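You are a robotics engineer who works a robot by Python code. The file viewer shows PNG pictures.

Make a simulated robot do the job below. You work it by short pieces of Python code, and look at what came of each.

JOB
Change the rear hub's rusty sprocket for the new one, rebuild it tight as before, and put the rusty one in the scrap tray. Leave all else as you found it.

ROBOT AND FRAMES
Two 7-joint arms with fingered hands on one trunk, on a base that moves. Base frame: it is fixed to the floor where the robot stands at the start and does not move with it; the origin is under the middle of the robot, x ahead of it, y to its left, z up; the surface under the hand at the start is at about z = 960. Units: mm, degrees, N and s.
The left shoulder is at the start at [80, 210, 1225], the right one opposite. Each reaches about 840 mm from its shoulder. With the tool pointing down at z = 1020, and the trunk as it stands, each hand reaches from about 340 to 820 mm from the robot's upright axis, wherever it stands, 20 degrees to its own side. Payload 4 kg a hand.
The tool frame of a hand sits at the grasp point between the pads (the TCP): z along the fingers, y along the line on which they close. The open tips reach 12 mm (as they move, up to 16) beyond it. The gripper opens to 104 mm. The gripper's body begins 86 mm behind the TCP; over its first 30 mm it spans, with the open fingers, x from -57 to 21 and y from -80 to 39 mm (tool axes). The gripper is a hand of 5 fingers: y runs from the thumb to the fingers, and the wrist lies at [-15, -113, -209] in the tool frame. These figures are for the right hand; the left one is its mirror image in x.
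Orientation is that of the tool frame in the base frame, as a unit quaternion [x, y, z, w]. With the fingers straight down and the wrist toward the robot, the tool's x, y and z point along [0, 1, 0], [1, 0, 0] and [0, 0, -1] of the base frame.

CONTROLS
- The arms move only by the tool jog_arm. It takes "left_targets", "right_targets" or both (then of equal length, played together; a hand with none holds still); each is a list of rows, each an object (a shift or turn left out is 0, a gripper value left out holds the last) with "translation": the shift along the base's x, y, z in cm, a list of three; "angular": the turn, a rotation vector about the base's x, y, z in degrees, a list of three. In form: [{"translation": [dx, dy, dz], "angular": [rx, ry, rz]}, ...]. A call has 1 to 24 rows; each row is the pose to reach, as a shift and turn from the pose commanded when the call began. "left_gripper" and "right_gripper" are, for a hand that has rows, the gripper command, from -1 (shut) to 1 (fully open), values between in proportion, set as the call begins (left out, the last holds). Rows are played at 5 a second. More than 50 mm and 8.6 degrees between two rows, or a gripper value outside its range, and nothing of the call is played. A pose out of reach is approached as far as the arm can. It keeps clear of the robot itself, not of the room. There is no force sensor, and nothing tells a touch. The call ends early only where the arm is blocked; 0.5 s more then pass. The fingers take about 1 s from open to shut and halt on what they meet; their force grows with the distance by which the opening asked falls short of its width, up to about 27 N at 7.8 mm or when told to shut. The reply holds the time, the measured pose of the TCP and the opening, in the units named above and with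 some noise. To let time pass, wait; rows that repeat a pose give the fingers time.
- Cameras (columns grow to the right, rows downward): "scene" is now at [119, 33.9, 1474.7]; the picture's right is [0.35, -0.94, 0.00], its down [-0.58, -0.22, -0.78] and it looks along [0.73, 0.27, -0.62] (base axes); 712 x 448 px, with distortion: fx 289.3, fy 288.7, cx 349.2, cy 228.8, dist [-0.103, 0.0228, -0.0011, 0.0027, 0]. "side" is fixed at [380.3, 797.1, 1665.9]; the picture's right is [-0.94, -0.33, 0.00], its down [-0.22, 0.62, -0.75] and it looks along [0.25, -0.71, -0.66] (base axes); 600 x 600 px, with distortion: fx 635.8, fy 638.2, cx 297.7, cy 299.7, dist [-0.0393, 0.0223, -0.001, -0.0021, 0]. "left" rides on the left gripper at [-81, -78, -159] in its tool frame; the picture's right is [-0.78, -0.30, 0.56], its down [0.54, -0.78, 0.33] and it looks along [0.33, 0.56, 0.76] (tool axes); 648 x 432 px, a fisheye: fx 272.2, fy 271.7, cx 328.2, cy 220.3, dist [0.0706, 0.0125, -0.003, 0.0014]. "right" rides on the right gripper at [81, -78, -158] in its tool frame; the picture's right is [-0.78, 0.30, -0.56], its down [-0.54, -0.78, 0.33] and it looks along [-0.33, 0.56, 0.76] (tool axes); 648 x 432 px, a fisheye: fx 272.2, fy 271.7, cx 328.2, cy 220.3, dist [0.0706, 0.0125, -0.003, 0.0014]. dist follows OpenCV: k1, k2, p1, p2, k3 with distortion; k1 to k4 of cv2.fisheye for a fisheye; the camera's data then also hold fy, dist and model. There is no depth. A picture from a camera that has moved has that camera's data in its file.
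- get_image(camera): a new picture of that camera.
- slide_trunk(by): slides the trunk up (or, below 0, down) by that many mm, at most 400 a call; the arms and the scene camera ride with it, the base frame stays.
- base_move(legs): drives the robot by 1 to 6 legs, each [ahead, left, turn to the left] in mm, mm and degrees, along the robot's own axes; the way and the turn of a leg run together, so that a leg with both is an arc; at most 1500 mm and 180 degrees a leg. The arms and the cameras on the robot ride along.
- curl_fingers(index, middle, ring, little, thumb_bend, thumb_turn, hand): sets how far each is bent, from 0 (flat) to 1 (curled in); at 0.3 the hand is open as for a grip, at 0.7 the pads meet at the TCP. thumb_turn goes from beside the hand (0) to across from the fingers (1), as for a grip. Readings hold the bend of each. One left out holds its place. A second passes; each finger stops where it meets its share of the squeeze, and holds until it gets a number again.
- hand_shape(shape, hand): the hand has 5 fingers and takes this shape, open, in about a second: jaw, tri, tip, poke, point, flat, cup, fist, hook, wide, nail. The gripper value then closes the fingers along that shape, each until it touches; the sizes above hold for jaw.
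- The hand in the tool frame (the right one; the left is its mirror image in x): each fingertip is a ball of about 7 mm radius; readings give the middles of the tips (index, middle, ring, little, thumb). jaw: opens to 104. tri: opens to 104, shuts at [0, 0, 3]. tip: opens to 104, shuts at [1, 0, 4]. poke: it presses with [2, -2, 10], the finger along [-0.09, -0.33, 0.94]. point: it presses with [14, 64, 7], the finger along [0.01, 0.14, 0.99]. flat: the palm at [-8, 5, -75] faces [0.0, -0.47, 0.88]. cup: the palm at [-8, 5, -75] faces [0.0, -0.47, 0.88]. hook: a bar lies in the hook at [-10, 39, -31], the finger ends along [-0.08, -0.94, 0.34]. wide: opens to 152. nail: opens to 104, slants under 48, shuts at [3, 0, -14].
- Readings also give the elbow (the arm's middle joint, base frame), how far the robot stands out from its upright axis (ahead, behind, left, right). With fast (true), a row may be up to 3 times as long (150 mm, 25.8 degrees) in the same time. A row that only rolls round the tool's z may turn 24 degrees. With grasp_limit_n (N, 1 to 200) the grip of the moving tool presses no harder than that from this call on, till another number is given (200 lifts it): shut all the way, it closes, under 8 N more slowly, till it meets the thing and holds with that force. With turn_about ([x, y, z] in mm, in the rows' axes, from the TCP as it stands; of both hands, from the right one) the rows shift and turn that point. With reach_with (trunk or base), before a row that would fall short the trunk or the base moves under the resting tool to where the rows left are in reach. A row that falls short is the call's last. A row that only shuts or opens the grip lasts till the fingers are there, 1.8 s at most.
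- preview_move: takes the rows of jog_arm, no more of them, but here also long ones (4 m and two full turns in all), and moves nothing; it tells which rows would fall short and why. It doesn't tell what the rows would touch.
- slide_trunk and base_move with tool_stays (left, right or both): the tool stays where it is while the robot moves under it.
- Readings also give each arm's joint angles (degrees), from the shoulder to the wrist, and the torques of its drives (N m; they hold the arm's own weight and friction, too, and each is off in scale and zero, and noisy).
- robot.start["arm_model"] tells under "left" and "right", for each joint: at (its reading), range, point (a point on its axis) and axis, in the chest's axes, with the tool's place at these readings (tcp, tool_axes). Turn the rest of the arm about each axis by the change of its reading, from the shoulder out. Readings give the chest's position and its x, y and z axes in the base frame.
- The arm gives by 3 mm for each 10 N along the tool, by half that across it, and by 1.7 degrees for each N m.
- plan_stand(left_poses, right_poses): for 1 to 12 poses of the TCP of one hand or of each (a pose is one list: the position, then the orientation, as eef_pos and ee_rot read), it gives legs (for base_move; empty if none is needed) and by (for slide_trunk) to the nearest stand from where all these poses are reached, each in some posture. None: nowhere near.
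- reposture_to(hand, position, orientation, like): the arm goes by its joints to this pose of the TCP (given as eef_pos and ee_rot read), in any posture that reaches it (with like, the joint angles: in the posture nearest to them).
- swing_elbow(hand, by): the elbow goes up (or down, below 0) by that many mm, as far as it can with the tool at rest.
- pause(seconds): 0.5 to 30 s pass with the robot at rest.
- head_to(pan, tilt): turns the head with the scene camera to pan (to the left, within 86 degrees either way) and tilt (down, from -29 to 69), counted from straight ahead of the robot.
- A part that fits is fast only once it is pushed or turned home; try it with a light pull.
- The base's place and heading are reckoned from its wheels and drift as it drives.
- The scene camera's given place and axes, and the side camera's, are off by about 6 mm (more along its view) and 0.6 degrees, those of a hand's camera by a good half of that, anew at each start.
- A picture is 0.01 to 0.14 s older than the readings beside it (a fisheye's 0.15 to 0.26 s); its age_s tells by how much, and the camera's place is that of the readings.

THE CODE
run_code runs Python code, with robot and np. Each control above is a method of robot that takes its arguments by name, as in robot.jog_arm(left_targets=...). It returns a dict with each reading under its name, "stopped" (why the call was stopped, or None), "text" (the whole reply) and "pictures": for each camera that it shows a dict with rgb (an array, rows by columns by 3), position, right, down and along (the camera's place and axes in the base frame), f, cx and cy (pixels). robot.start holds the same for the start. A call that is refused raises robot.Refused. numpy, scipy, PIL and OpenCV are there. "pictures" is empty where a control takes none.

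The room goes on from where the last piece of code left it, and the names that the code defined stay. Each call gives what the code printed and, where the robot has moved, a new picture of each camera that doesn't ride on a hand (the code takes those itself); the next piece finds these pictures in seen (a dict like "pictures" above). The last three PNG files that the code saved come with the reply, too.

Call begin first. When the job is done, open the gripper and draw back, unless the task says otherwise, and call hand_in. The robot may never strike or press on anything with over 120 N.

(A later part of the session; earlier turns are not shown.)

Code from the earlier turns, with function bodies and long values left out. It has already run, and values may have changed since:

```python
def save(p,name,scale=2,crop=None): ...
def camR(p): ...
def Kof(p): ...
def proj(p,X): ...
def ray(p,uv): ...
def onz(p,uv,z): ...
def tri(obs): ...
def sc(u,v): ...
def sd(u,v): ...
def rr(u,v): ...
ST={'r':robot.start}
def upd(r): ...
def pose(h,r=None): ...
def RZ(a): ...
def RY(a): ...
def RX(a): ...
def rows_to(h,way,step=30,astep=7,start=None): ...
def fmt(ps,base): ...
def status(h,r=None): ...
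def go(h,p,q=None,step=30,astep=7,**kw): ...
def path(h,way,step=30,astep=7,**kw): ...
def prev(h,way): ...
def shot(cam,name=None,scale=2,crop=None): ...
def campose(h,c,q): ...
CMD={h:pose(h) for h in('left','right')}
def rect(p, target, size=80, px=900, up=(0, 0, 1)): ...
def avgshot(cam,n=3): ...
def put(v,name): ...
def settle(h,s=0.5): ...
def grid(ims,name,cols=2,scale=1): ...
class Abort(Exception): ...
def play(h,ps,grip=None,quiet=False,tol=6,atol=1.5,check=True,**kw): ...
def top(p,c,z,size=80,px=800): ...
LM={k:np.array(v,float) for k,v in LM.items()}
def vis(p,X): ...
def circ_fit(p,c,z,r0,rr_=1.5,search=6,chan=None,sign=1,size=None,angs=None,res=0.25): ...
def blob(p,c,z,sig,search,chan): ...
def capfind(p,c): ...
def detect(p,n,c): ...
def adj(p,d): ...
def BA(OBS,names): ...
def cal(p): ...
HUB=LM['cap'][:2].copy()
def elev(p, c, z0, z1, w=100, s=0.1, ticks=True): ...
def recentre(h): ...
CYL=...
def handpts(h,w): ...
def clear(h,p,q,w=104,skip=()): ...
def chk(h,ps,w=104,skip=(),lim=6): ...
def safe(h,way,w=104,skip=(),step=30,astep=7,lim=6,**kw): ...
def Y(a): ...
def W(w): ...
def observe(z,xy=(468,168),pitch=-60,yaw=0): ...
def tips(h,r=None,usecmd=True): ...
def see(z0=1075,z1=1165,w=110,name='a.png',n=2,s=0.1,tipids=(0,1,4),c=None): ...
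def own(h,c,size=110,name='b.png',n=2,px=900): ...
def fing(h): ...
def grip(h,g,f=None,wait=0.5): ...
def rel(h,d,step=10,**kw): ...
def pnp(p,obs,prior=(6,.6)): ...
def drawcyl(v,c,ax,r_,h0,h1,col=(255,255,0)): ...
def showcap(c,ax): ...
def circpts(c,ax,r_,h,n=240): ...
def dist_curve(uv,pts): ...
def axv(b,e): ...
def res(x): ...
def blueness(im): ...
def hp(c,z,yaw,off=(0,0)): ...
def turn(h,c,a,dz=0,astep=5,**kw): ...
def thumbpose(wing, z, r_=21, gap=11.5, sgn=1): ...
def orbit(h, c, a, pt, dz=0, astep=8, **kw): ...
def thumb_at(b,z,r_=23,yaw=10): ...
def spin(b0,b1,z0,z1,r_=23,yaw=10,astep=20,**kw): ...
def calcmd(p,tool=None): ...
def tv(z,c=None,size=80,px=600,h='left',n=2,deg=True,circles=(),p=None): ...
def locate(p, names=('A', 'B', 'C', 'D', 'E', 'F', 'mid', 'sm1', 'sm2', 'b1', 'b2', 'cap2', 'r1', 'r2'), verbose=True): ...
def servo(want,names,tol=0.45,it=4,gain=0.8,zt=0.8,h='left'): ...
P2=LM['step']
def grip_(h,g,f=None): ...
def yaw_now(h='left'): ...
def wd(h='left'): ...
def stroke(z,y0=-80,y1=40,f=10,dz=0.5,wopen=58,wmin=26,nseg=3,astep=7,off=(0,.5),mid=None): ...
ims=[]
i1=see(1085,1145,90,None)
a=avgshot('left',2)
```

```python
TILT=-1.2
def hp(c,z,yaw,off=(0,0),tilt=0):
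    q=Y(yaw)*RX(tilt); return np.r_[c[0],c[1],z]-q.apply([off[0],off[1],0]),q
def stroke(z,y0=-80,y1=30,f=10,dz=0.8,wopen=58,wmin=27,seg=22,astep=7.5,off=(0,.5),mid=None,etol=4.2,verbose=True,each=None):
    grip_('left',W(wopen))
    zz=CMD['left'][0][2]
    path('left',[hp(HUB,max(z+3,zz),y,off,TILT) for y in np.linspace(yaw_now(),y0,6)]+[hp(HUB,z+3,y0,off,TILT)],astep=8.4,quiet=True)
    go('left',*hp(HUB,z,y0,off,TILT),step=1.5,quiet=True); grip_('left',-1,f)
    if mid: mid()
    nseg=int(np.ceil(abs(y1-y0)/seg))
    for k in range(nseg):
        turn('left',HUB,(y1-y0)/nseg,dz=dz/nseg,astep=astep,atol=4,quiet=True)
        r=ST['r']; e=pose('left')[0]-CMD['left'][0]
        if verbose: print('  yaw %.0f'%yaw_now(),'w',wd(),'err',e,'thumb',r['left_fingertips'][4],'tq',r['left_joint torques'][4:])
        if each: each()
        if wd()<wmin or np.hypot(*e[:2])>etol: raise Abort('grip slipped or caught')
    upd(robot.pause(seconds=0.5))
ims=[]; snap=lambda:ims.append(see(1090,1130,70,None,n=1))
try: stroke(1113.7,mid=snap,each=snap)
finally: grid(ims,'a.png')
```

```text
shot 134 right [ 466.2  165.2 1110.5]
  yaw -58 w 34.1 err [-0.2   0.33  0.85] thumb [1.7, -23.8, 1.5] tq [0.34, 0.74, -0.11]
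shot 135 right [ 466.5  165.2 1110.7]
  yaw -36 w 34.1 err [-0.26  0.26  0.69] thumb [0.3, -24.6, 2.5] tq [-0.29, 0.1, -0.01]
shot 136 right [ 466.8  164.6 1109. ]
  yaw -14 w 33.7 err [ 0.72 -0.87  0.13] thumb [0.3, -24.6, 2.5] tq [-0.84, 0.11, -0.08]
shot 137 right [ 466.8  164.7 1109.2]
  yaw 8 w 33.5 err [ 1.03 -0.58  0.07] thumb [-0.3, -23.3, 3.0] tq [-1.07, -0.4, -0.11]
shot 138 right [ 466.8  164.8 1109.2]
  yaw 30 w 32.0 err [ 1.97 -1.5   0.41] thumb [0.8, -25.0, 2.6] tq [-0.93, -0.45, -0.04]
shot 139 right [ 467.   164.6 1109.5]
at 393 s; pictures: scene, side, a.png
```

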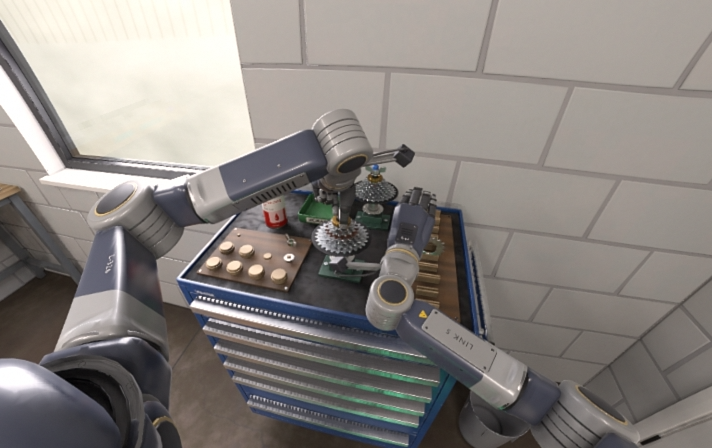

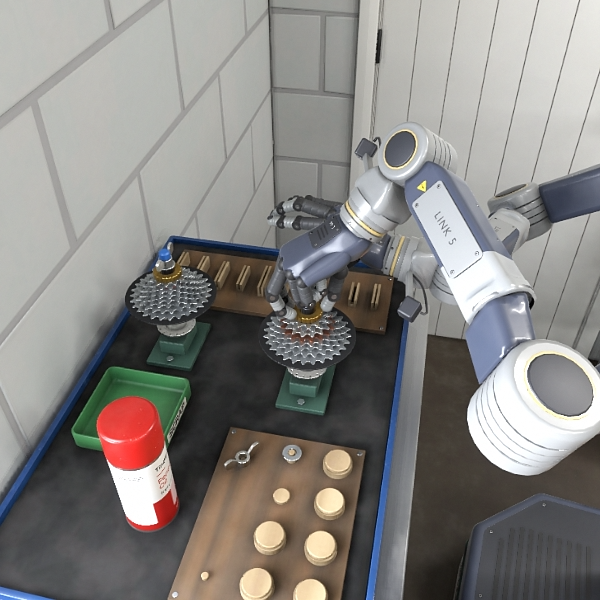

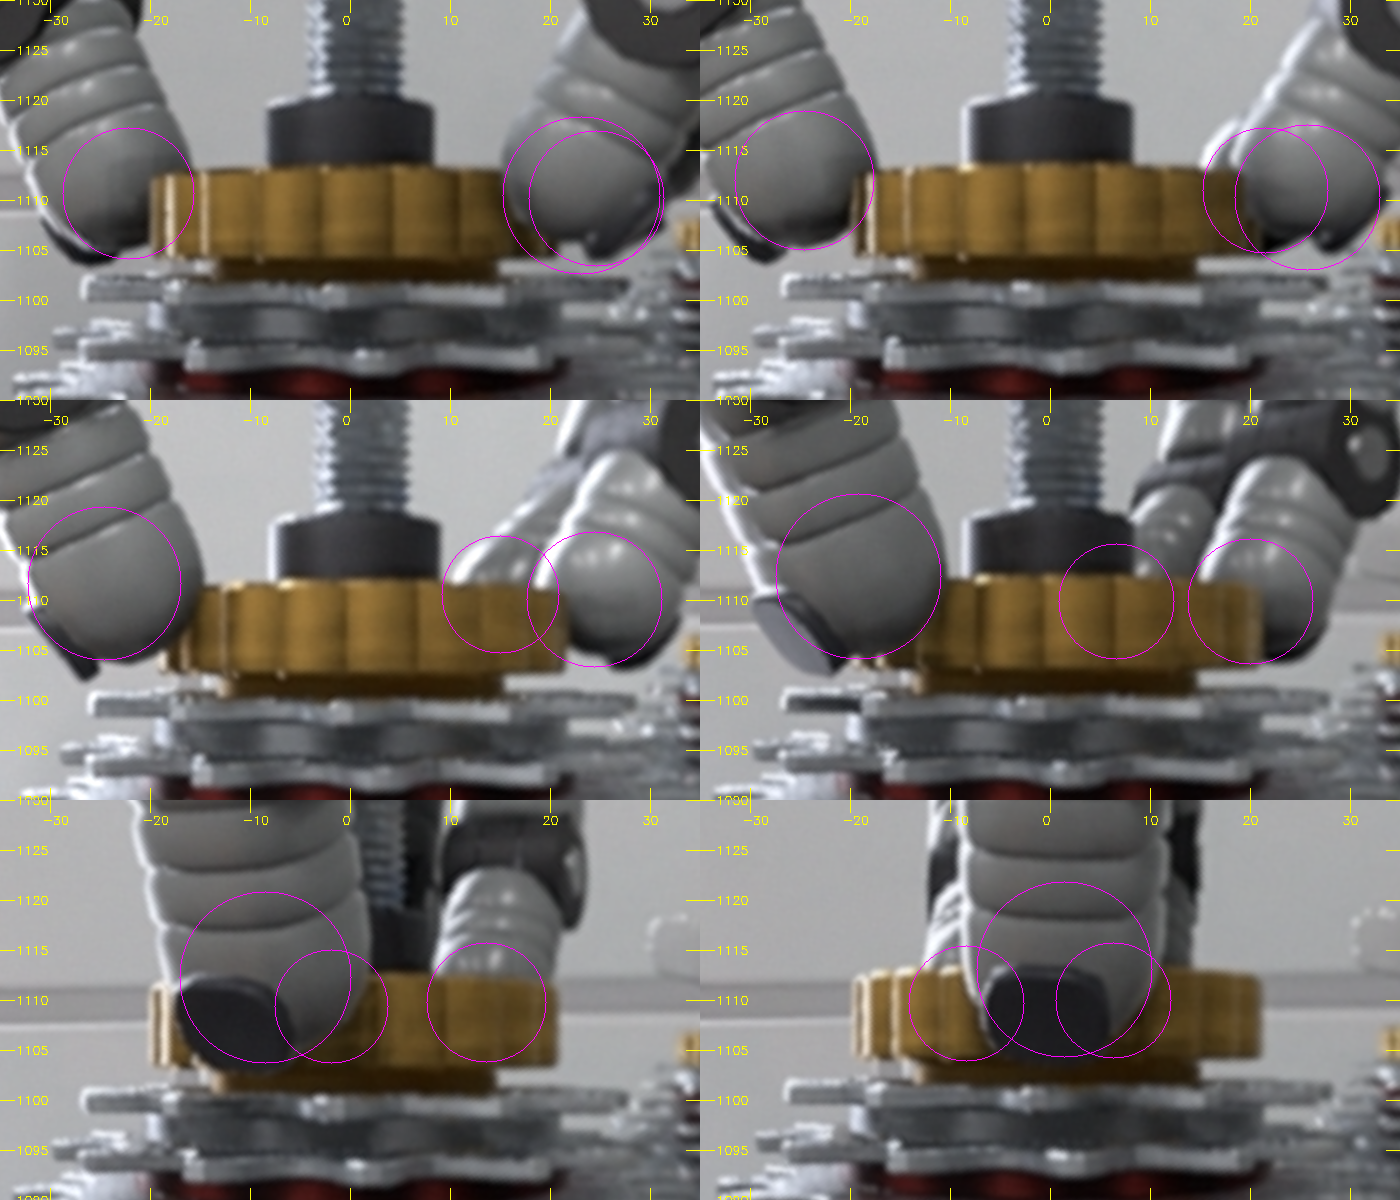

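```python
ims=[]; ZL=1113.8
try:
    for k in range(3):
        stroke(ZL,mid=snap,seg=37,dz=0.7); ZL+=0.5; snap()
finally: grid(ims,'a.png')
```

```text
shot 140 right [ 466.7  164.9 1109.3]
  yaw -43 w 33.2 err [-0.1  -0.29  0.28] thumb [-0.2, -24.7, 2.8] tq [-0.15, 0.76, -0.12]
  yaw -7 w 33.7 err [ 0.23 -0.21 -0.16] thumb [-1.0, -23.2, 2.1] tq [-0.74, -0.97, -0.22]
  yaw 30 w 32.8 err [ 0.67 -2.3   0.21] thumb [0.5, -24.4, 3.9] tq [-0.36, -1.58, -0.42]
shot 141 right [ 467.2  164.3 1109.2]
shot 142 right [ 466.7  164.7 1109.4]
  yaw -43 w 31.9 err [-0.4   0.21  0.78] thumb [-0.2, -23.8, 3.0] tq [-0.36, 0.2, -0.09]
  yaw -7 w 32.2 err [ 0.03 -0.01  0.64] thumb [-1.0, -24.5, 2.4] tq [-0.7, -0.52, -0.17]
  yaw 30 w 32.7 err [-0.23 -0.6   2.41] thumb [-1.0, -24.5, 2.4] tq [-0.47, -1.4, -0.37]
shot 143 right [ 467.1  164.2 1109.3]
shot 144 right [ 466.6  166.1 1109. ]
  yaw -43 w 33.9 err [-0.9  -0.09 -0.82] thumb [-0.3, -23.2, 2.4] tq [-0.29, 1.42, -0.03]
  yaw -7 w 33.5 err [ 0.23 -1.01 -1.06] thumb [-1.4, -23.4, 3.4] tq [-1.74, 0.98, -0.01]
  yaw 30 w 33.5 err [ 1.37 -1.4  -0.99] thumb [-0.4, -23.5, 3.3] tq [-2.61, -0.62, -0.02]
shot 145 right [ 466.7  165.4 1108. ]
at 437 s; pictures: scene, side, a.png
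```

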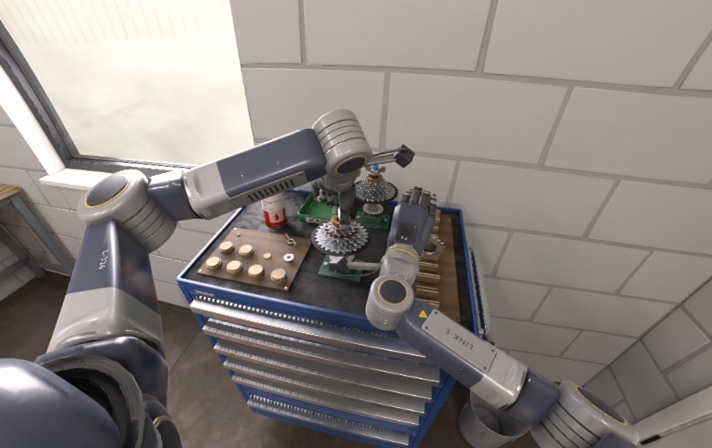

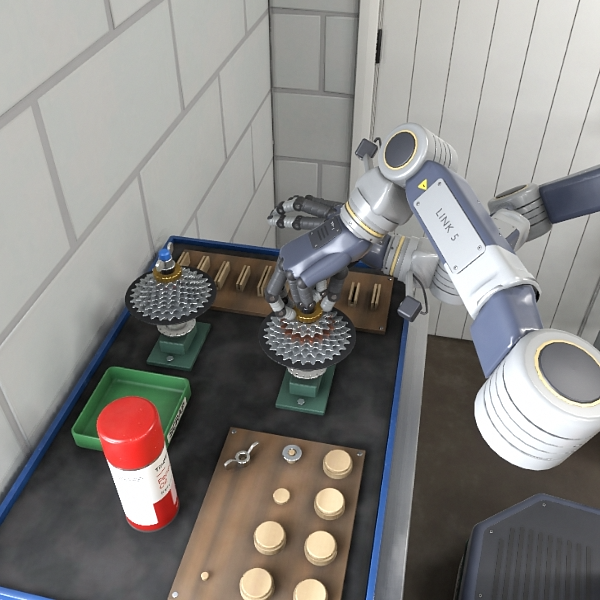

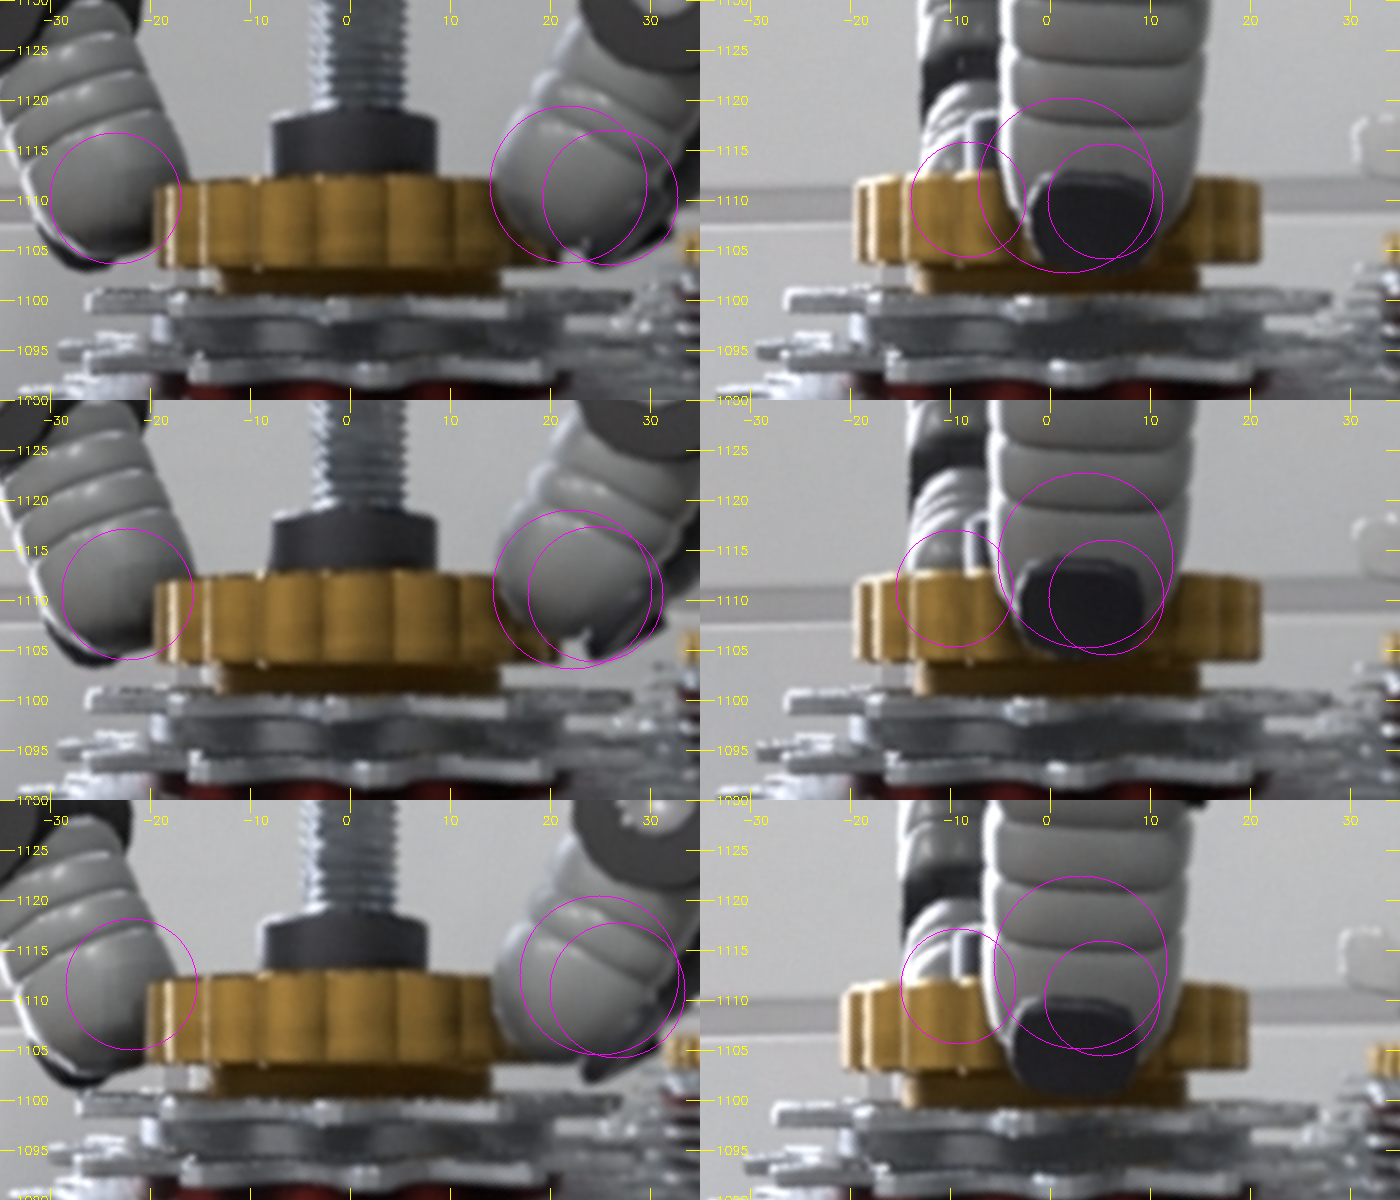

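```python
ims=[]
rel('left',[0,0,2.5],1); upd(robot.pause(seconds=0.5)); fing('left'); snap()
grid(ims,'a.png'); print(ST['r']['left_elbow'],ST['r']['chest position'])
```

```text
left t 437.6 pos [ 578.7  212.8 1114.8] err [ 1.17 -1.4  -3.19] aerr [-0.27 -0.21  0.09] w 33.5 J [38.7, 98.4, -76.8, 89.2, 60.3, -95.5, 76.3] stopped None
w 33.5 tips [[-8.4, 24.2, 4.5], [8.9, 25.2, 3.1], [24.4, -5.0, -64.4], [37.0, -5.1, -70.5], [-0.4, -23.5, 3.3]] bend [0.57, 0.56, 1.0, 1.0, 0.58, 1.0] tq [1.68, 22.47, 8.62, -1.02, -2.29, -0.69, -0.13]
shot 146 right [ 467.1  165.5 1107.9]
[300.7, 411.7, 1257.8] [5.2, -0.2, 1217.1]
at 438 s; pictures: scene, side, a.png
```

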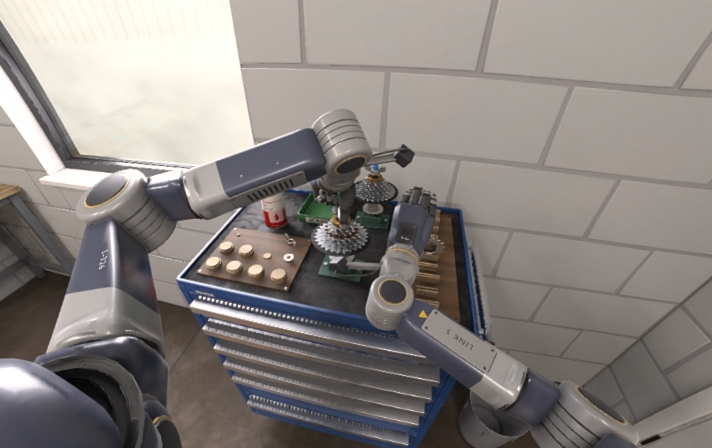

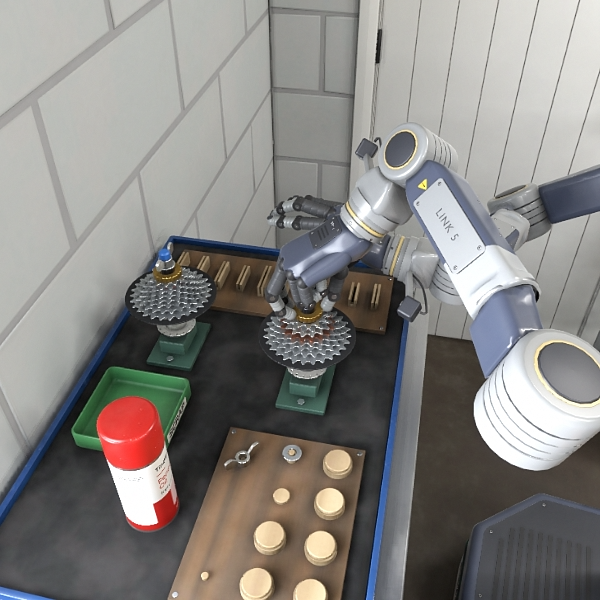

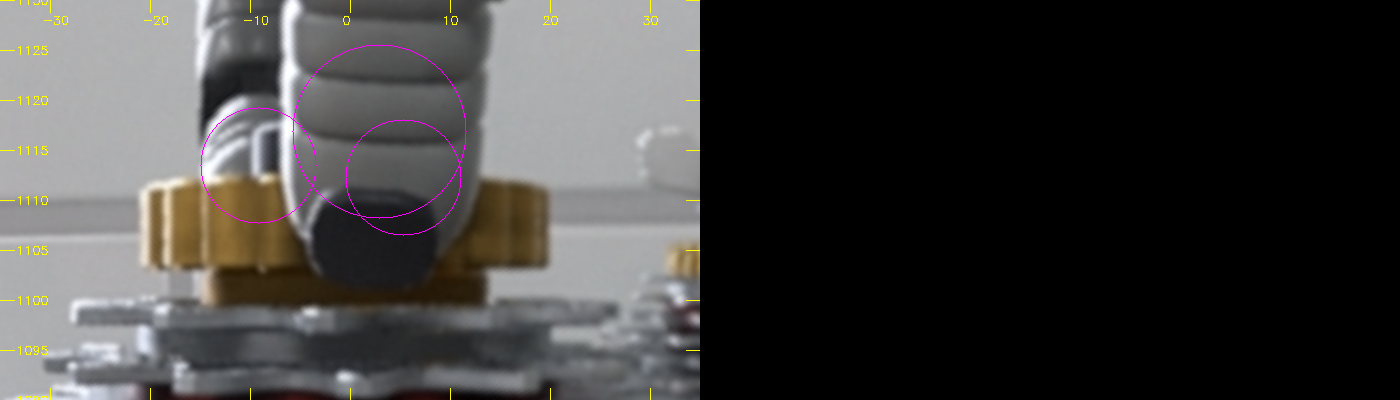

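```python
rel('left',[0,0,-2.5],1,quiet=True)
ims=[]; ZL=1115.3
try:
    for k in range(2):
        stroke(ZL,mid=snap,seg=37,dz=0.6); ZL+=0.45; snap()
    rel('left',[0,0,2.5],1); upd(robot.pause(seconds=0.5)); fing('left'); snap()
finally: grid(ims,'a.png')
```

```text
shot 147 right [ 466.2  166.7 1108.7]
  yaw -43 w 32.3 err [-0.4  -1.29 -0.09] thumb [-0.7, -24.3, 3.0] tq [-0.63, 0.99, -0.07]
  yaw -7 w 32.2 err [ 0.23 -0.71 -2.49] thumb [-1.3, -24.2, 3.1] tq [-0.96, -0.1, -0.1]
  yaw 30 w 32.2 err [ 1.27 -3.2   0.21] thumb [-1.3, -24.2, 3.1] tq [-1.52, -0.69, -0.09]
shot 148 right [ 467.4  166.  1109.4]
shot 149 right [ 467.   166.4 1109.5]
  yaw -43 w 32.7 err [ 0.5  -1.89 -0.64] thumb [1.1, -24.6, 2.6] tq [-0.09, 0.29, -0.02]
  yaw -7 w 31.3 err [ 1.13 -1.41 -0.54] thumb [-0.7, -24.6, 3.3] tq [-0.68, -0.2, -0.09]
  yaw 30 w 33.2 err [ 1.07 -0.9   0.06] thumb [-0.7, -24.6, 3.3] tq [-0.54, -1.43, -0.29]
shot 150 right [ 467.6  165.9 1109.3]
left t 467.4 pos [ 578.8  213.1 1116.9] err [ 1.27 -1.1  -1.94] aerr [ 0.09 -0.29 -0.  ] w 33.9 J [39.0, 100.2, -78.8, 89.2, 62.0, -93.8, 76.9] stopped None
w 32.0 tips [[-8.3, 23.9, 4.1], [8.8, 23.9, 3.3], [24.7, -3.5, -65.6], [36.9, -5.4, -70.8], [0.0, -24.8, 2.7]] bend [0.57, 0.57, 1.0, 1.0, 0.57, 1.0] tq [0.68, 20.55, 7.44, 0.01, -0.76, -1.02, -0.3]
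shot 151 right [ 467.6  166.3 1109.3]
at 468 s; pictures: scene, side, a.png
```

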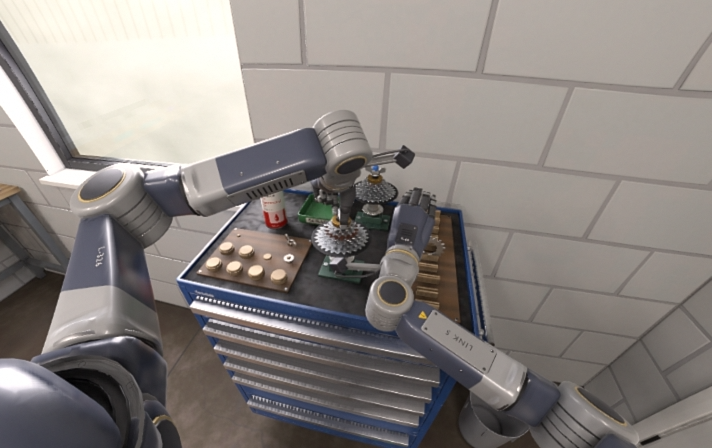

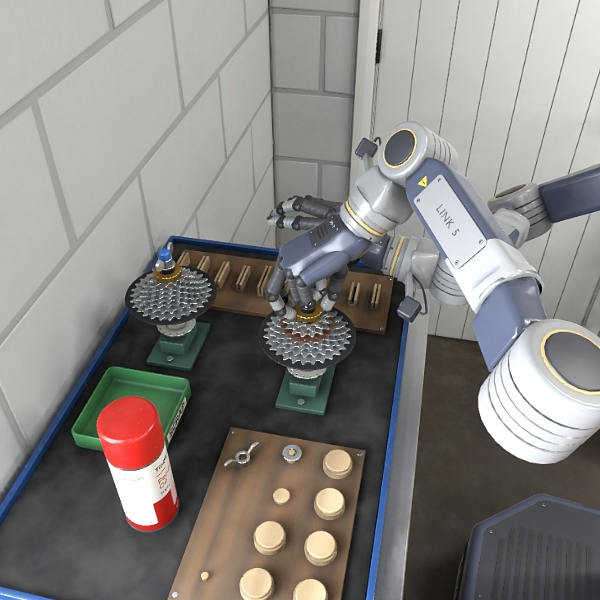

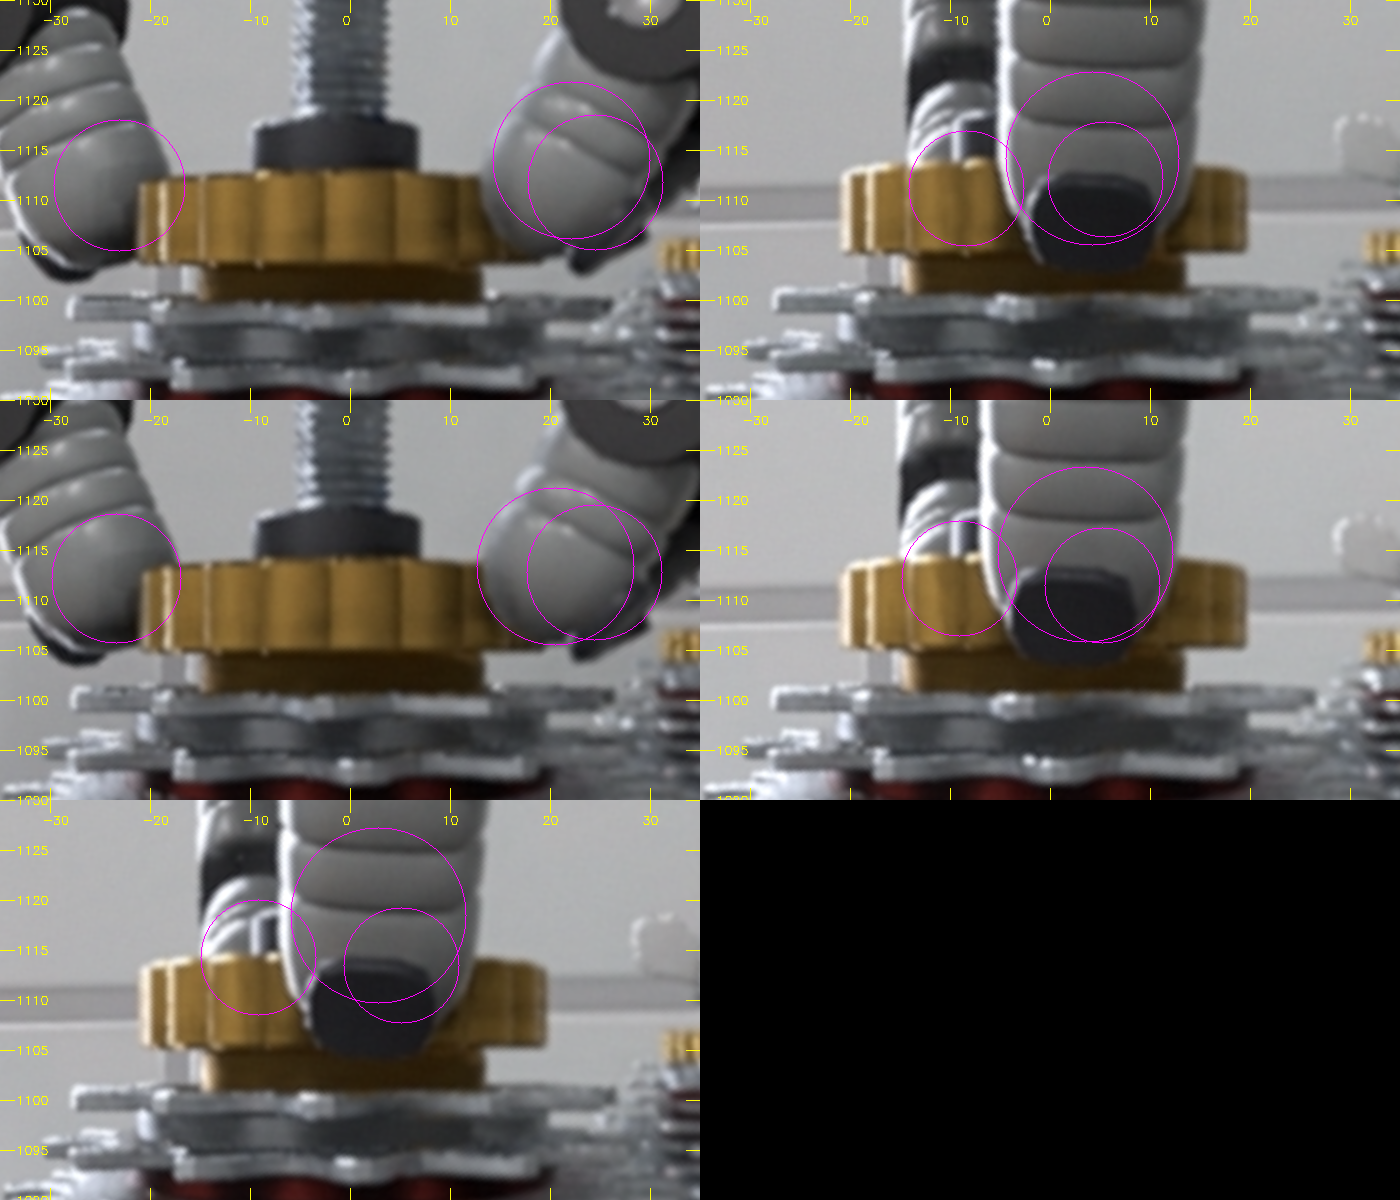

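```python
rel('left',[0,0,-2.5],1,quiet=True)
ims=[]; ZL=1115.6
try:
    for k in range(3):
        stroke(ZL,seg=37,dz=0.4,verbose=False); ZL+=0.3; snap()
    rel('left',[0,0,2.5],1); upd(robot.pause(seconds=0.5)); fing('left'); snap()
finally: grid(ims,'a.png')
print(ST['r']['left_elbow'])
```

```text
shot 152 right [ 467.2  166.  1109.4]
shot 153 right [ 467.5  166.2 1109.3]
shot 154 right [ 467.3  166.4 1109.4]
left t 511.6 pos [ 579.5  214.2 1115.7] err [ 1.97  0.   -3.39] aerr [ 0.06  0.13 -0.1 ] w 33.9 J [39.3, 98.4, -80.9, 90.0, 60.5, -92.2, 78.3] stopped None
w 33.9 tips [[-9.4, 23.4, 3.0], [7.3, 23.2, 4.8], [24.8, -3.9, -64.7], [36.6, -5.5, -70.1], [-1.3, -25.4, 2.6]] bend [0.58, 0.58, 1.0, 1.0, 0.56, 1.0] tq [1.25, 20.88, 8.04, -0.66, -1.52, -0.63, -0.2]
shot 155 right [ 467.4  166.2 1109.4]
[299.7, 415.9, 1279.6]
at 512 s; pictures: scene, side, a.png
```

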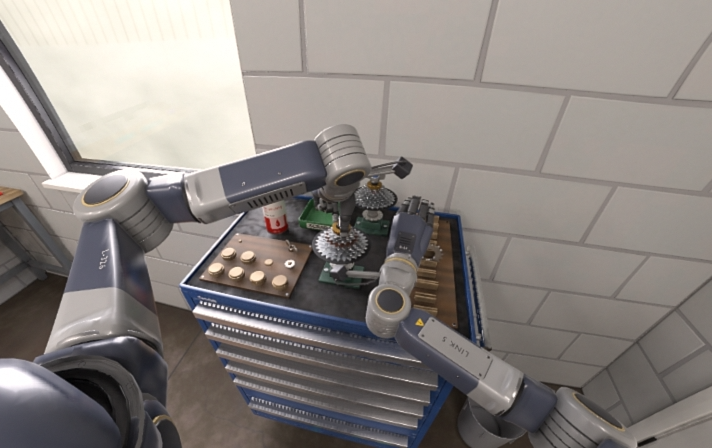

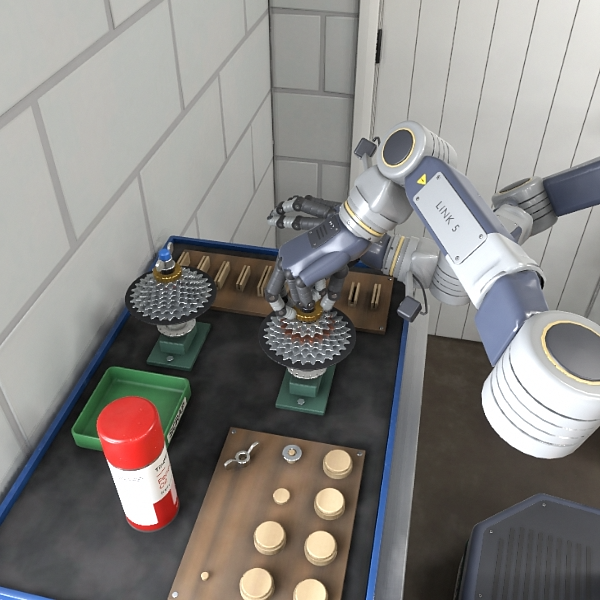

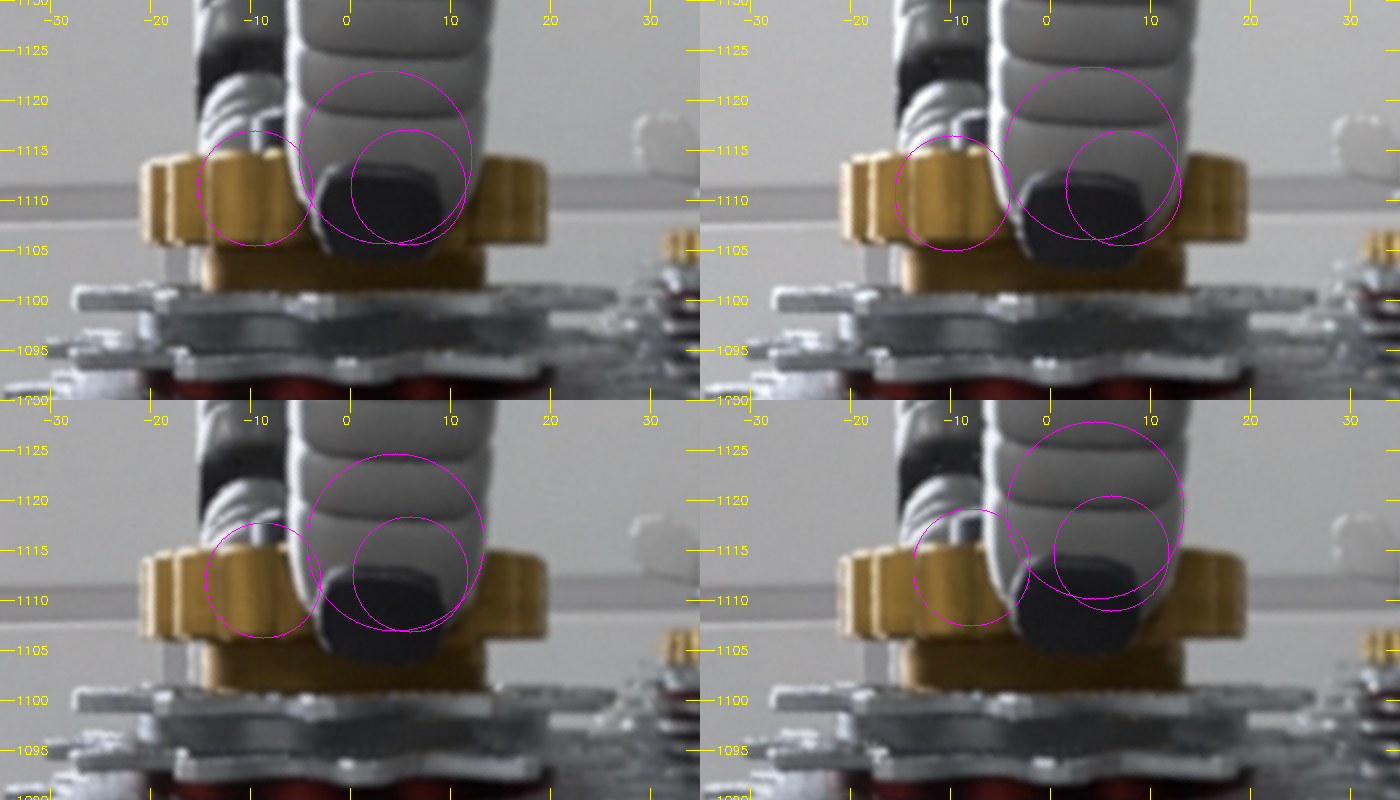

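```python
rel('left',[0,0,-2.5],1,quiet=True)
ims=[]; ZL=1116.6
try:
    for k in range(3):
        stroke(ZL,seg=37,dz=0.4,verbose=False); ZL+=0.3; snap()
    rel('left',[0,0,2.5],1); upd(robot.pause(seconds=0.5)); fing('left'); snap()
finally: grid(ims,'a.png')
print(ST['r']['left_elbow'])
```

```text
shot 156 right [ 467.3  166.2 1109.3]
shot 157 right [ 467.4  166.2 1109.3]
shot 158 right [ 467.3  166.2 1109.4]
left t 554.9 pos [ 578.9  212.9 1119.6] err [ 1.37 -1.3  -0.49] aerr [-0.03 -0.49  0.25] w 29.8 J [39.6, 102.7, -82.1, 89.5, 64.6, -90.8, 79.1] stopped None
w 29.8 tips [[-8.4, 21.3, 4.9], [7.7, 24.1, 3.2], [25.0, -5.4, -65.3], [36.3, -6.3, -70.5], [-0.5, -25.4, 2.7]] bend [0.58, 0.57, 1.0, 1.0, 0.59, 1.0] tq [0.65, 18.6, 6.58, -0.11, -0.55, -0.71, -0.27]
shot 159 right [ 467.3  166.4 1109.3]
[290.8, 411.9, 1288.8]
at 555 s; pictures: scene, side, a.png
```

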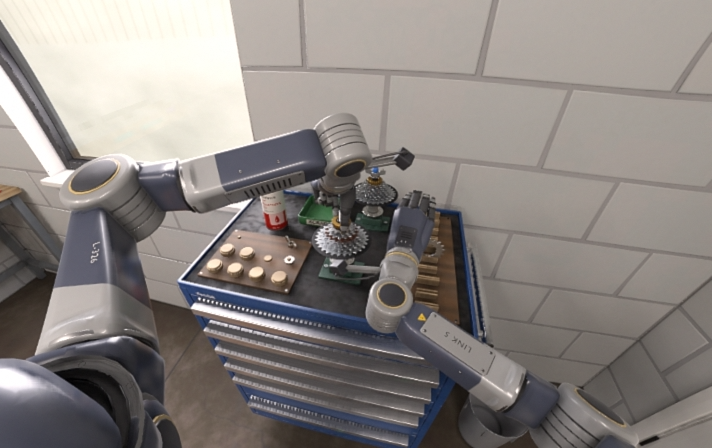

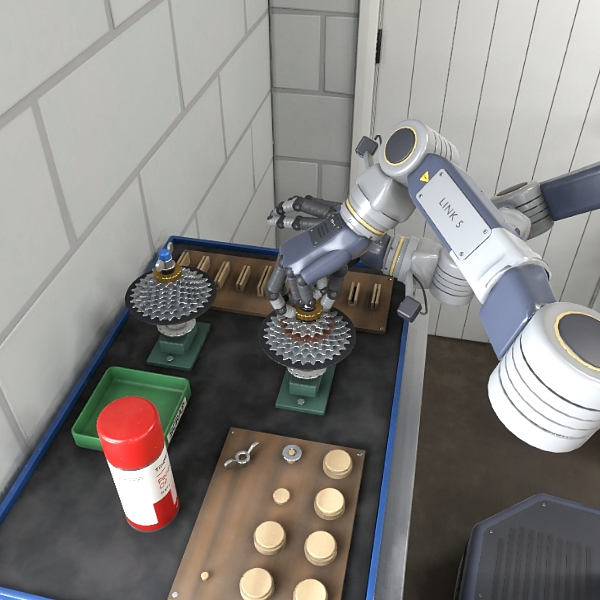

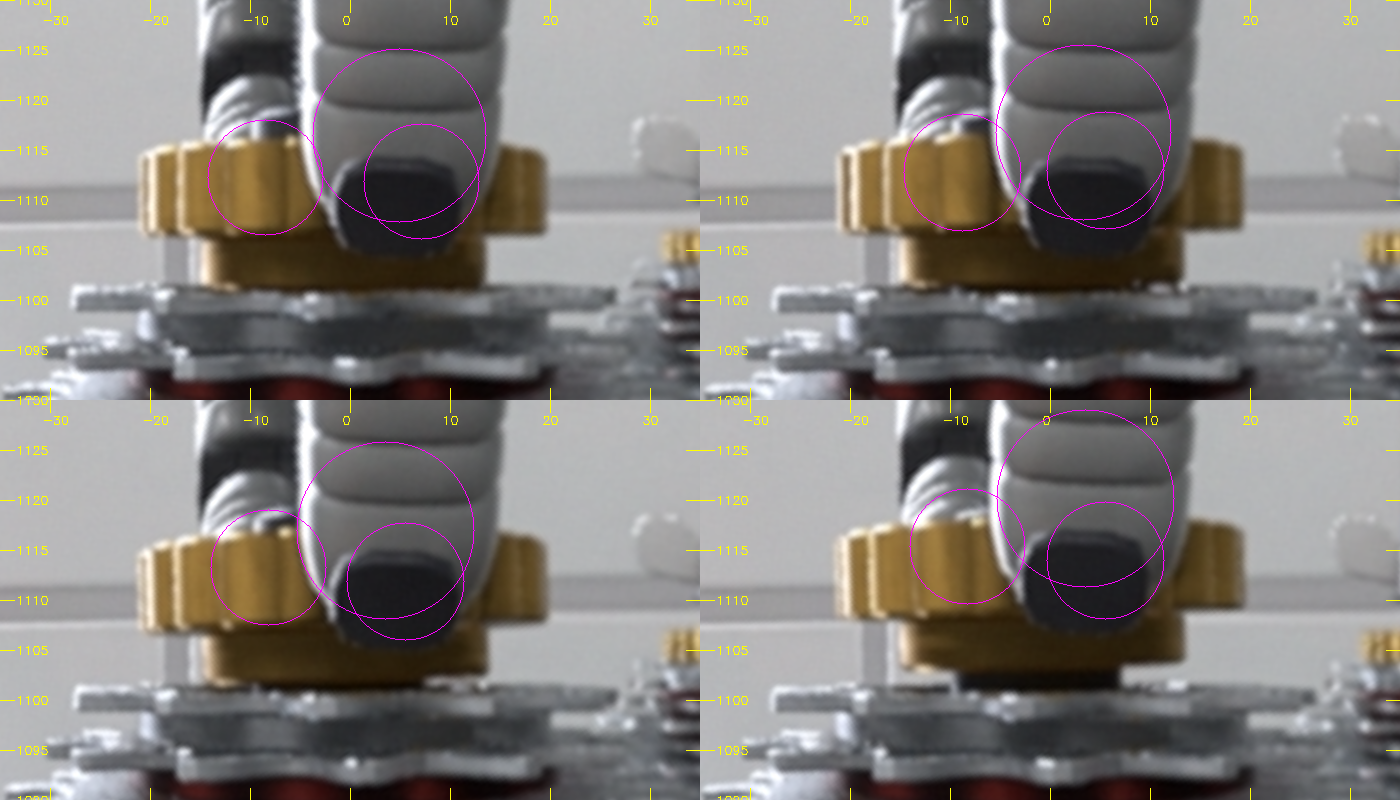

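```python
rel('left',[0,0,45],3); turn('left',HUB,-75,astep=7); upd(robot.pause(seconds=0.5)); fing('left')
a=avgshot('left',2); zt=CMD['left'][0][2]-2
grid([tv(zt,size=70,circles=[11.5,20.3],p=a),see(1130,1190,80,None)],'a.png')
put(top(cal(a),HUB,1101,90,900),'b.png')
```

```text
left t 558.8 pos [ 577.   214.1 1164.7] err [-0.53 -0.1  -0.39] aerr [-0.17 -0.27  0.15] w 31.3 J [38.0, 103.9, -73.9, 85.6, 64.8, -97.7, 73.2] stopped None
left t 561.5 pos [ 576.8  214.2 1165. ] err [-0.81 -0.6  -0.09] aerr [-0.23  0.15  0.03] w 30.6 J [45.7, 90.4, -58.3, 73.9, 92.5, -83.8, -16.5] stopped None
w 30.6 tips [[-8.0, 21.6, 4.6], [7.7, 23.5, 3.8], [25.0, -5.4, -65.3], [36.3, -6.3, -70.5], [-1.2, -24.2, 3.2]] bend [0.59, 0.57, 1.0, 1.0, 0.57, 1.0] tq [-0.12, 20.64, 7.35, 1.79, 0.36, 1.06, 0.07]
shot 160 left [ 462.   214.8 1320.4]
shot 161 right [ 467.2  166.2 1111.5]
at 562 s; pictures: scene, side, a.png, b.png
```

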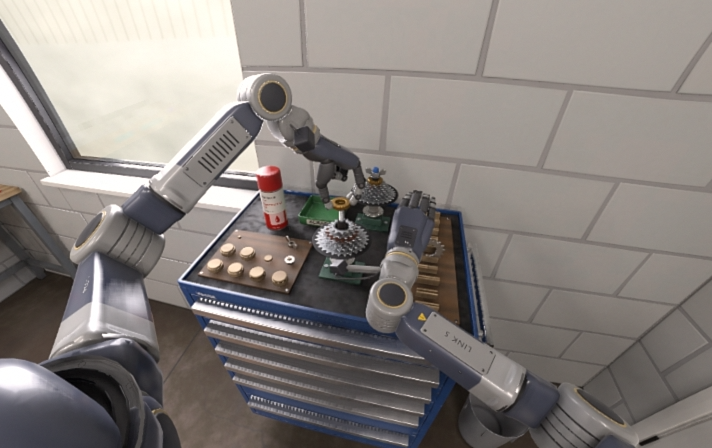

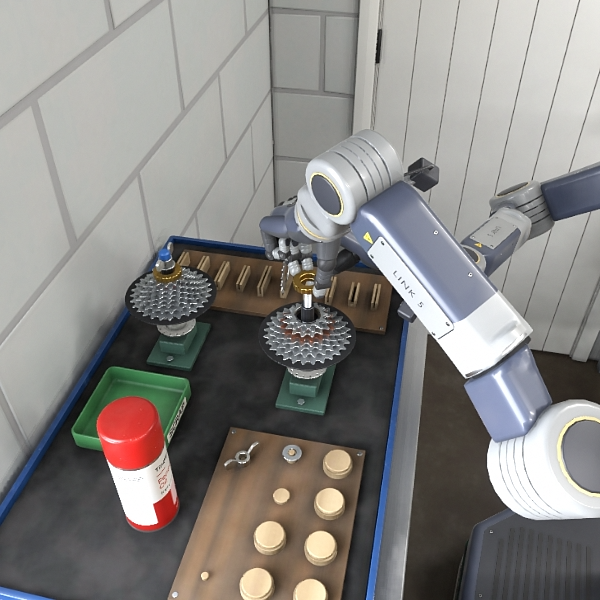

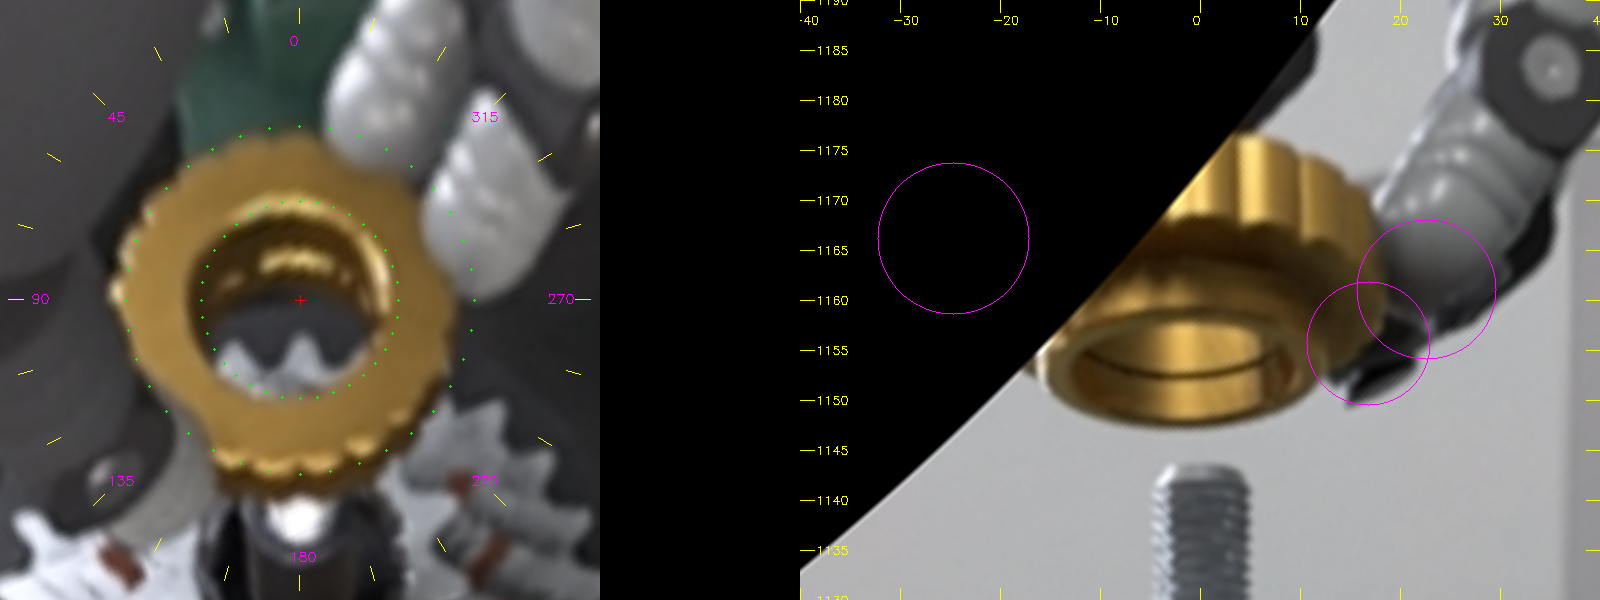

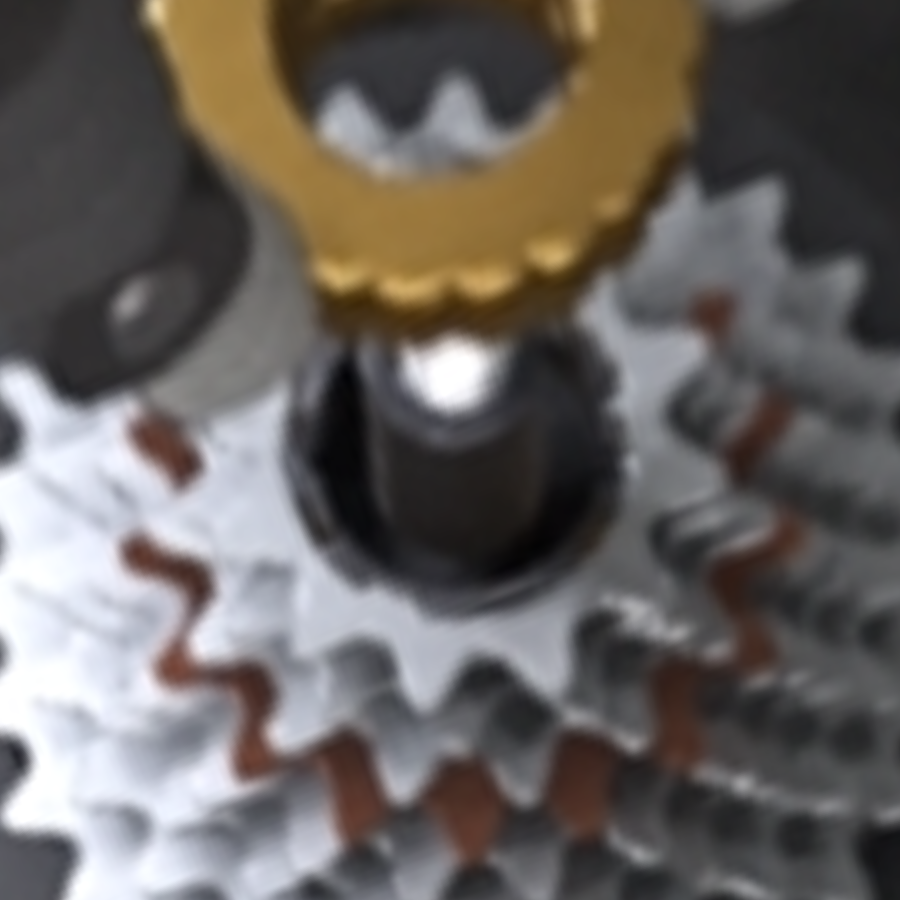

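```python
def inhand(a,z_rel,r0,chan=None,sign=1,guess=(0,0),search=4,angs=None,rr_=0.8):
    P_,Q_=a['cmd']; c=P_+Q_.apply([*guess,0]); X_,r_,s=circ_fit(calcmd(a),c,P_[2]+z_rel,r0,rr_,search,chan,sign,angs=angs)
    v=X_-P_; v[2]=0; o_=Q_.inv().apply(v)[:2]; print('in hand',o_,'r',round(r_,2),'score',round(s,2)); return o_
gold=lambda im:im[...,0]-im[...,2]
offL=inhand(a,-1.5,20.1,gold,angs=np.r_[-10:100:5,200:270:5])
P3=LM['mid']; CYL['washer']=(*P2[:2],13,984)
safe('left',[hp(HUB,1178,-45,offL,TILT),hp((555,340),1170,-45,offL,TILT),hp(P3,1080,-45,offL,TILT),hp(P3,1008,-45,offL,TILT)],w=34,skip=['hub2'],step=22)
go('left',*hp(P3,1000,-45,offL,TILT),step=3,quiet=True)
BN=('A','B','C','D','E','F','b1','b2','cap2','sm2')
a,q_,t=servo(hp(P3,998,-45,offL,TILT)[0],BN,tol=0.6); fing('left'); print(inhand(a,-1.5,20.1,gold,angs=np.r_[-10:100:5,200:270:5]))
rel('left',[0,0,-12],1.5); upd(robot.pause(seconds=0.5)); fing('left')
a=avgshot('left',2); q_,t=locate(a,BN); put(top(q_,P3,984,70,600),'a.png')
```

```text
in hand [ 0.45 -1.29] r 19.75 score 3.63
left t 566.4 pos [ 547.3  401.9 1005. ] err [ 0.77  0.38 -3.03] aerr [-0.19  0.05  0.28] w 31.2 J [64.4, 71.5, -61.6, 65.5, 90.2, -81.8, -50.5] stopped None
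shot 162 left [ 429.6  402.9 1154.4]
tcp [546.08 402.15 997.45] minus cmd [-0.45  0.64 -2.58] rot [-0.17  0.06  0.28] {'A': np.float64(0.2), 'B': np.float64(0.3), 'C': np.float64(0.3), 'E': np.float64(0.1), 'b1': np.float64(0.5), 'b2': np.float64(0.5), 'cap2': np.float64(0.1), 'sm2': np.float64(0.2)}
  servo err [ 0.45 -0.64  0.58]
shot 163 left [ 431.9  402.1 1156.7]
  servo err [-0.04 -0.03 -0.82]
shot 164 left [ 431.9  402.1 1156.6]
  servo err [ 0.02 -0.03 -0.82]
shot 165 left [ 430.6  401.8 1156. ]
  servo err [ 0.8  -0.34 -0.75]
w 31.5 tips [[-8.3, 19.9, 3.6], [7.8, 23.0, 4.7], [25.0, -5.4, -65.3], [36.3, -6.3, -70.5], [0.3, -25.2, 3.0]] bend [0.59, 0.58, 1.0, 1.0, 0.56, 1.0] tq [0.32, 20.78, 6.76, 4.61, 0.89, 0.72, -0.02]
in hand [ 0.84 -1.35] r 19.72 score 3.62
[ 0.84 -1.35]
left t 572.9 pos [545.7 400.8 986.9] err [-1.19 -0.16 -0.27] aerr [-0.19  0.05  0.28] w 30.3 J [64.7, 69.2, -62.1, 65.5, 88.8, -80.7, -51.8] stopped None
w 30.0 tips [[-9.2, 21.6, 4.1], [8.4, 23.2, 4.4], [25.0, -5.4, -65.3], [36.3, -6.3, -70.5], [-1.0, -25.3, 2.9]] bend [0.59, 0.58, 1.0, 1.0, 0.58, 1.0] tq [0.24, 20.74, 6.8, 4.89, 0.89, 0.71, 0.0]
shot 166 left [ 429.7  402.2 1143.1]
tcp [545.63 401.79 986.5 ] minus cmd [-1.26  0.82 -0.67] rot [-0.18  0.11  0.32] {'A': np.float64(0.1), 'B': np.float64(0.2), 'C': np.float64(0.2), 'E': np.float64(0.2), 'b1': np.float64(0.4), 'b2': np.float64(0.1), 'cap2': np.float64(0.4), 'sm2': np.float64(0.0)}
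at 573 s; pictures: scene, side, a.png
```

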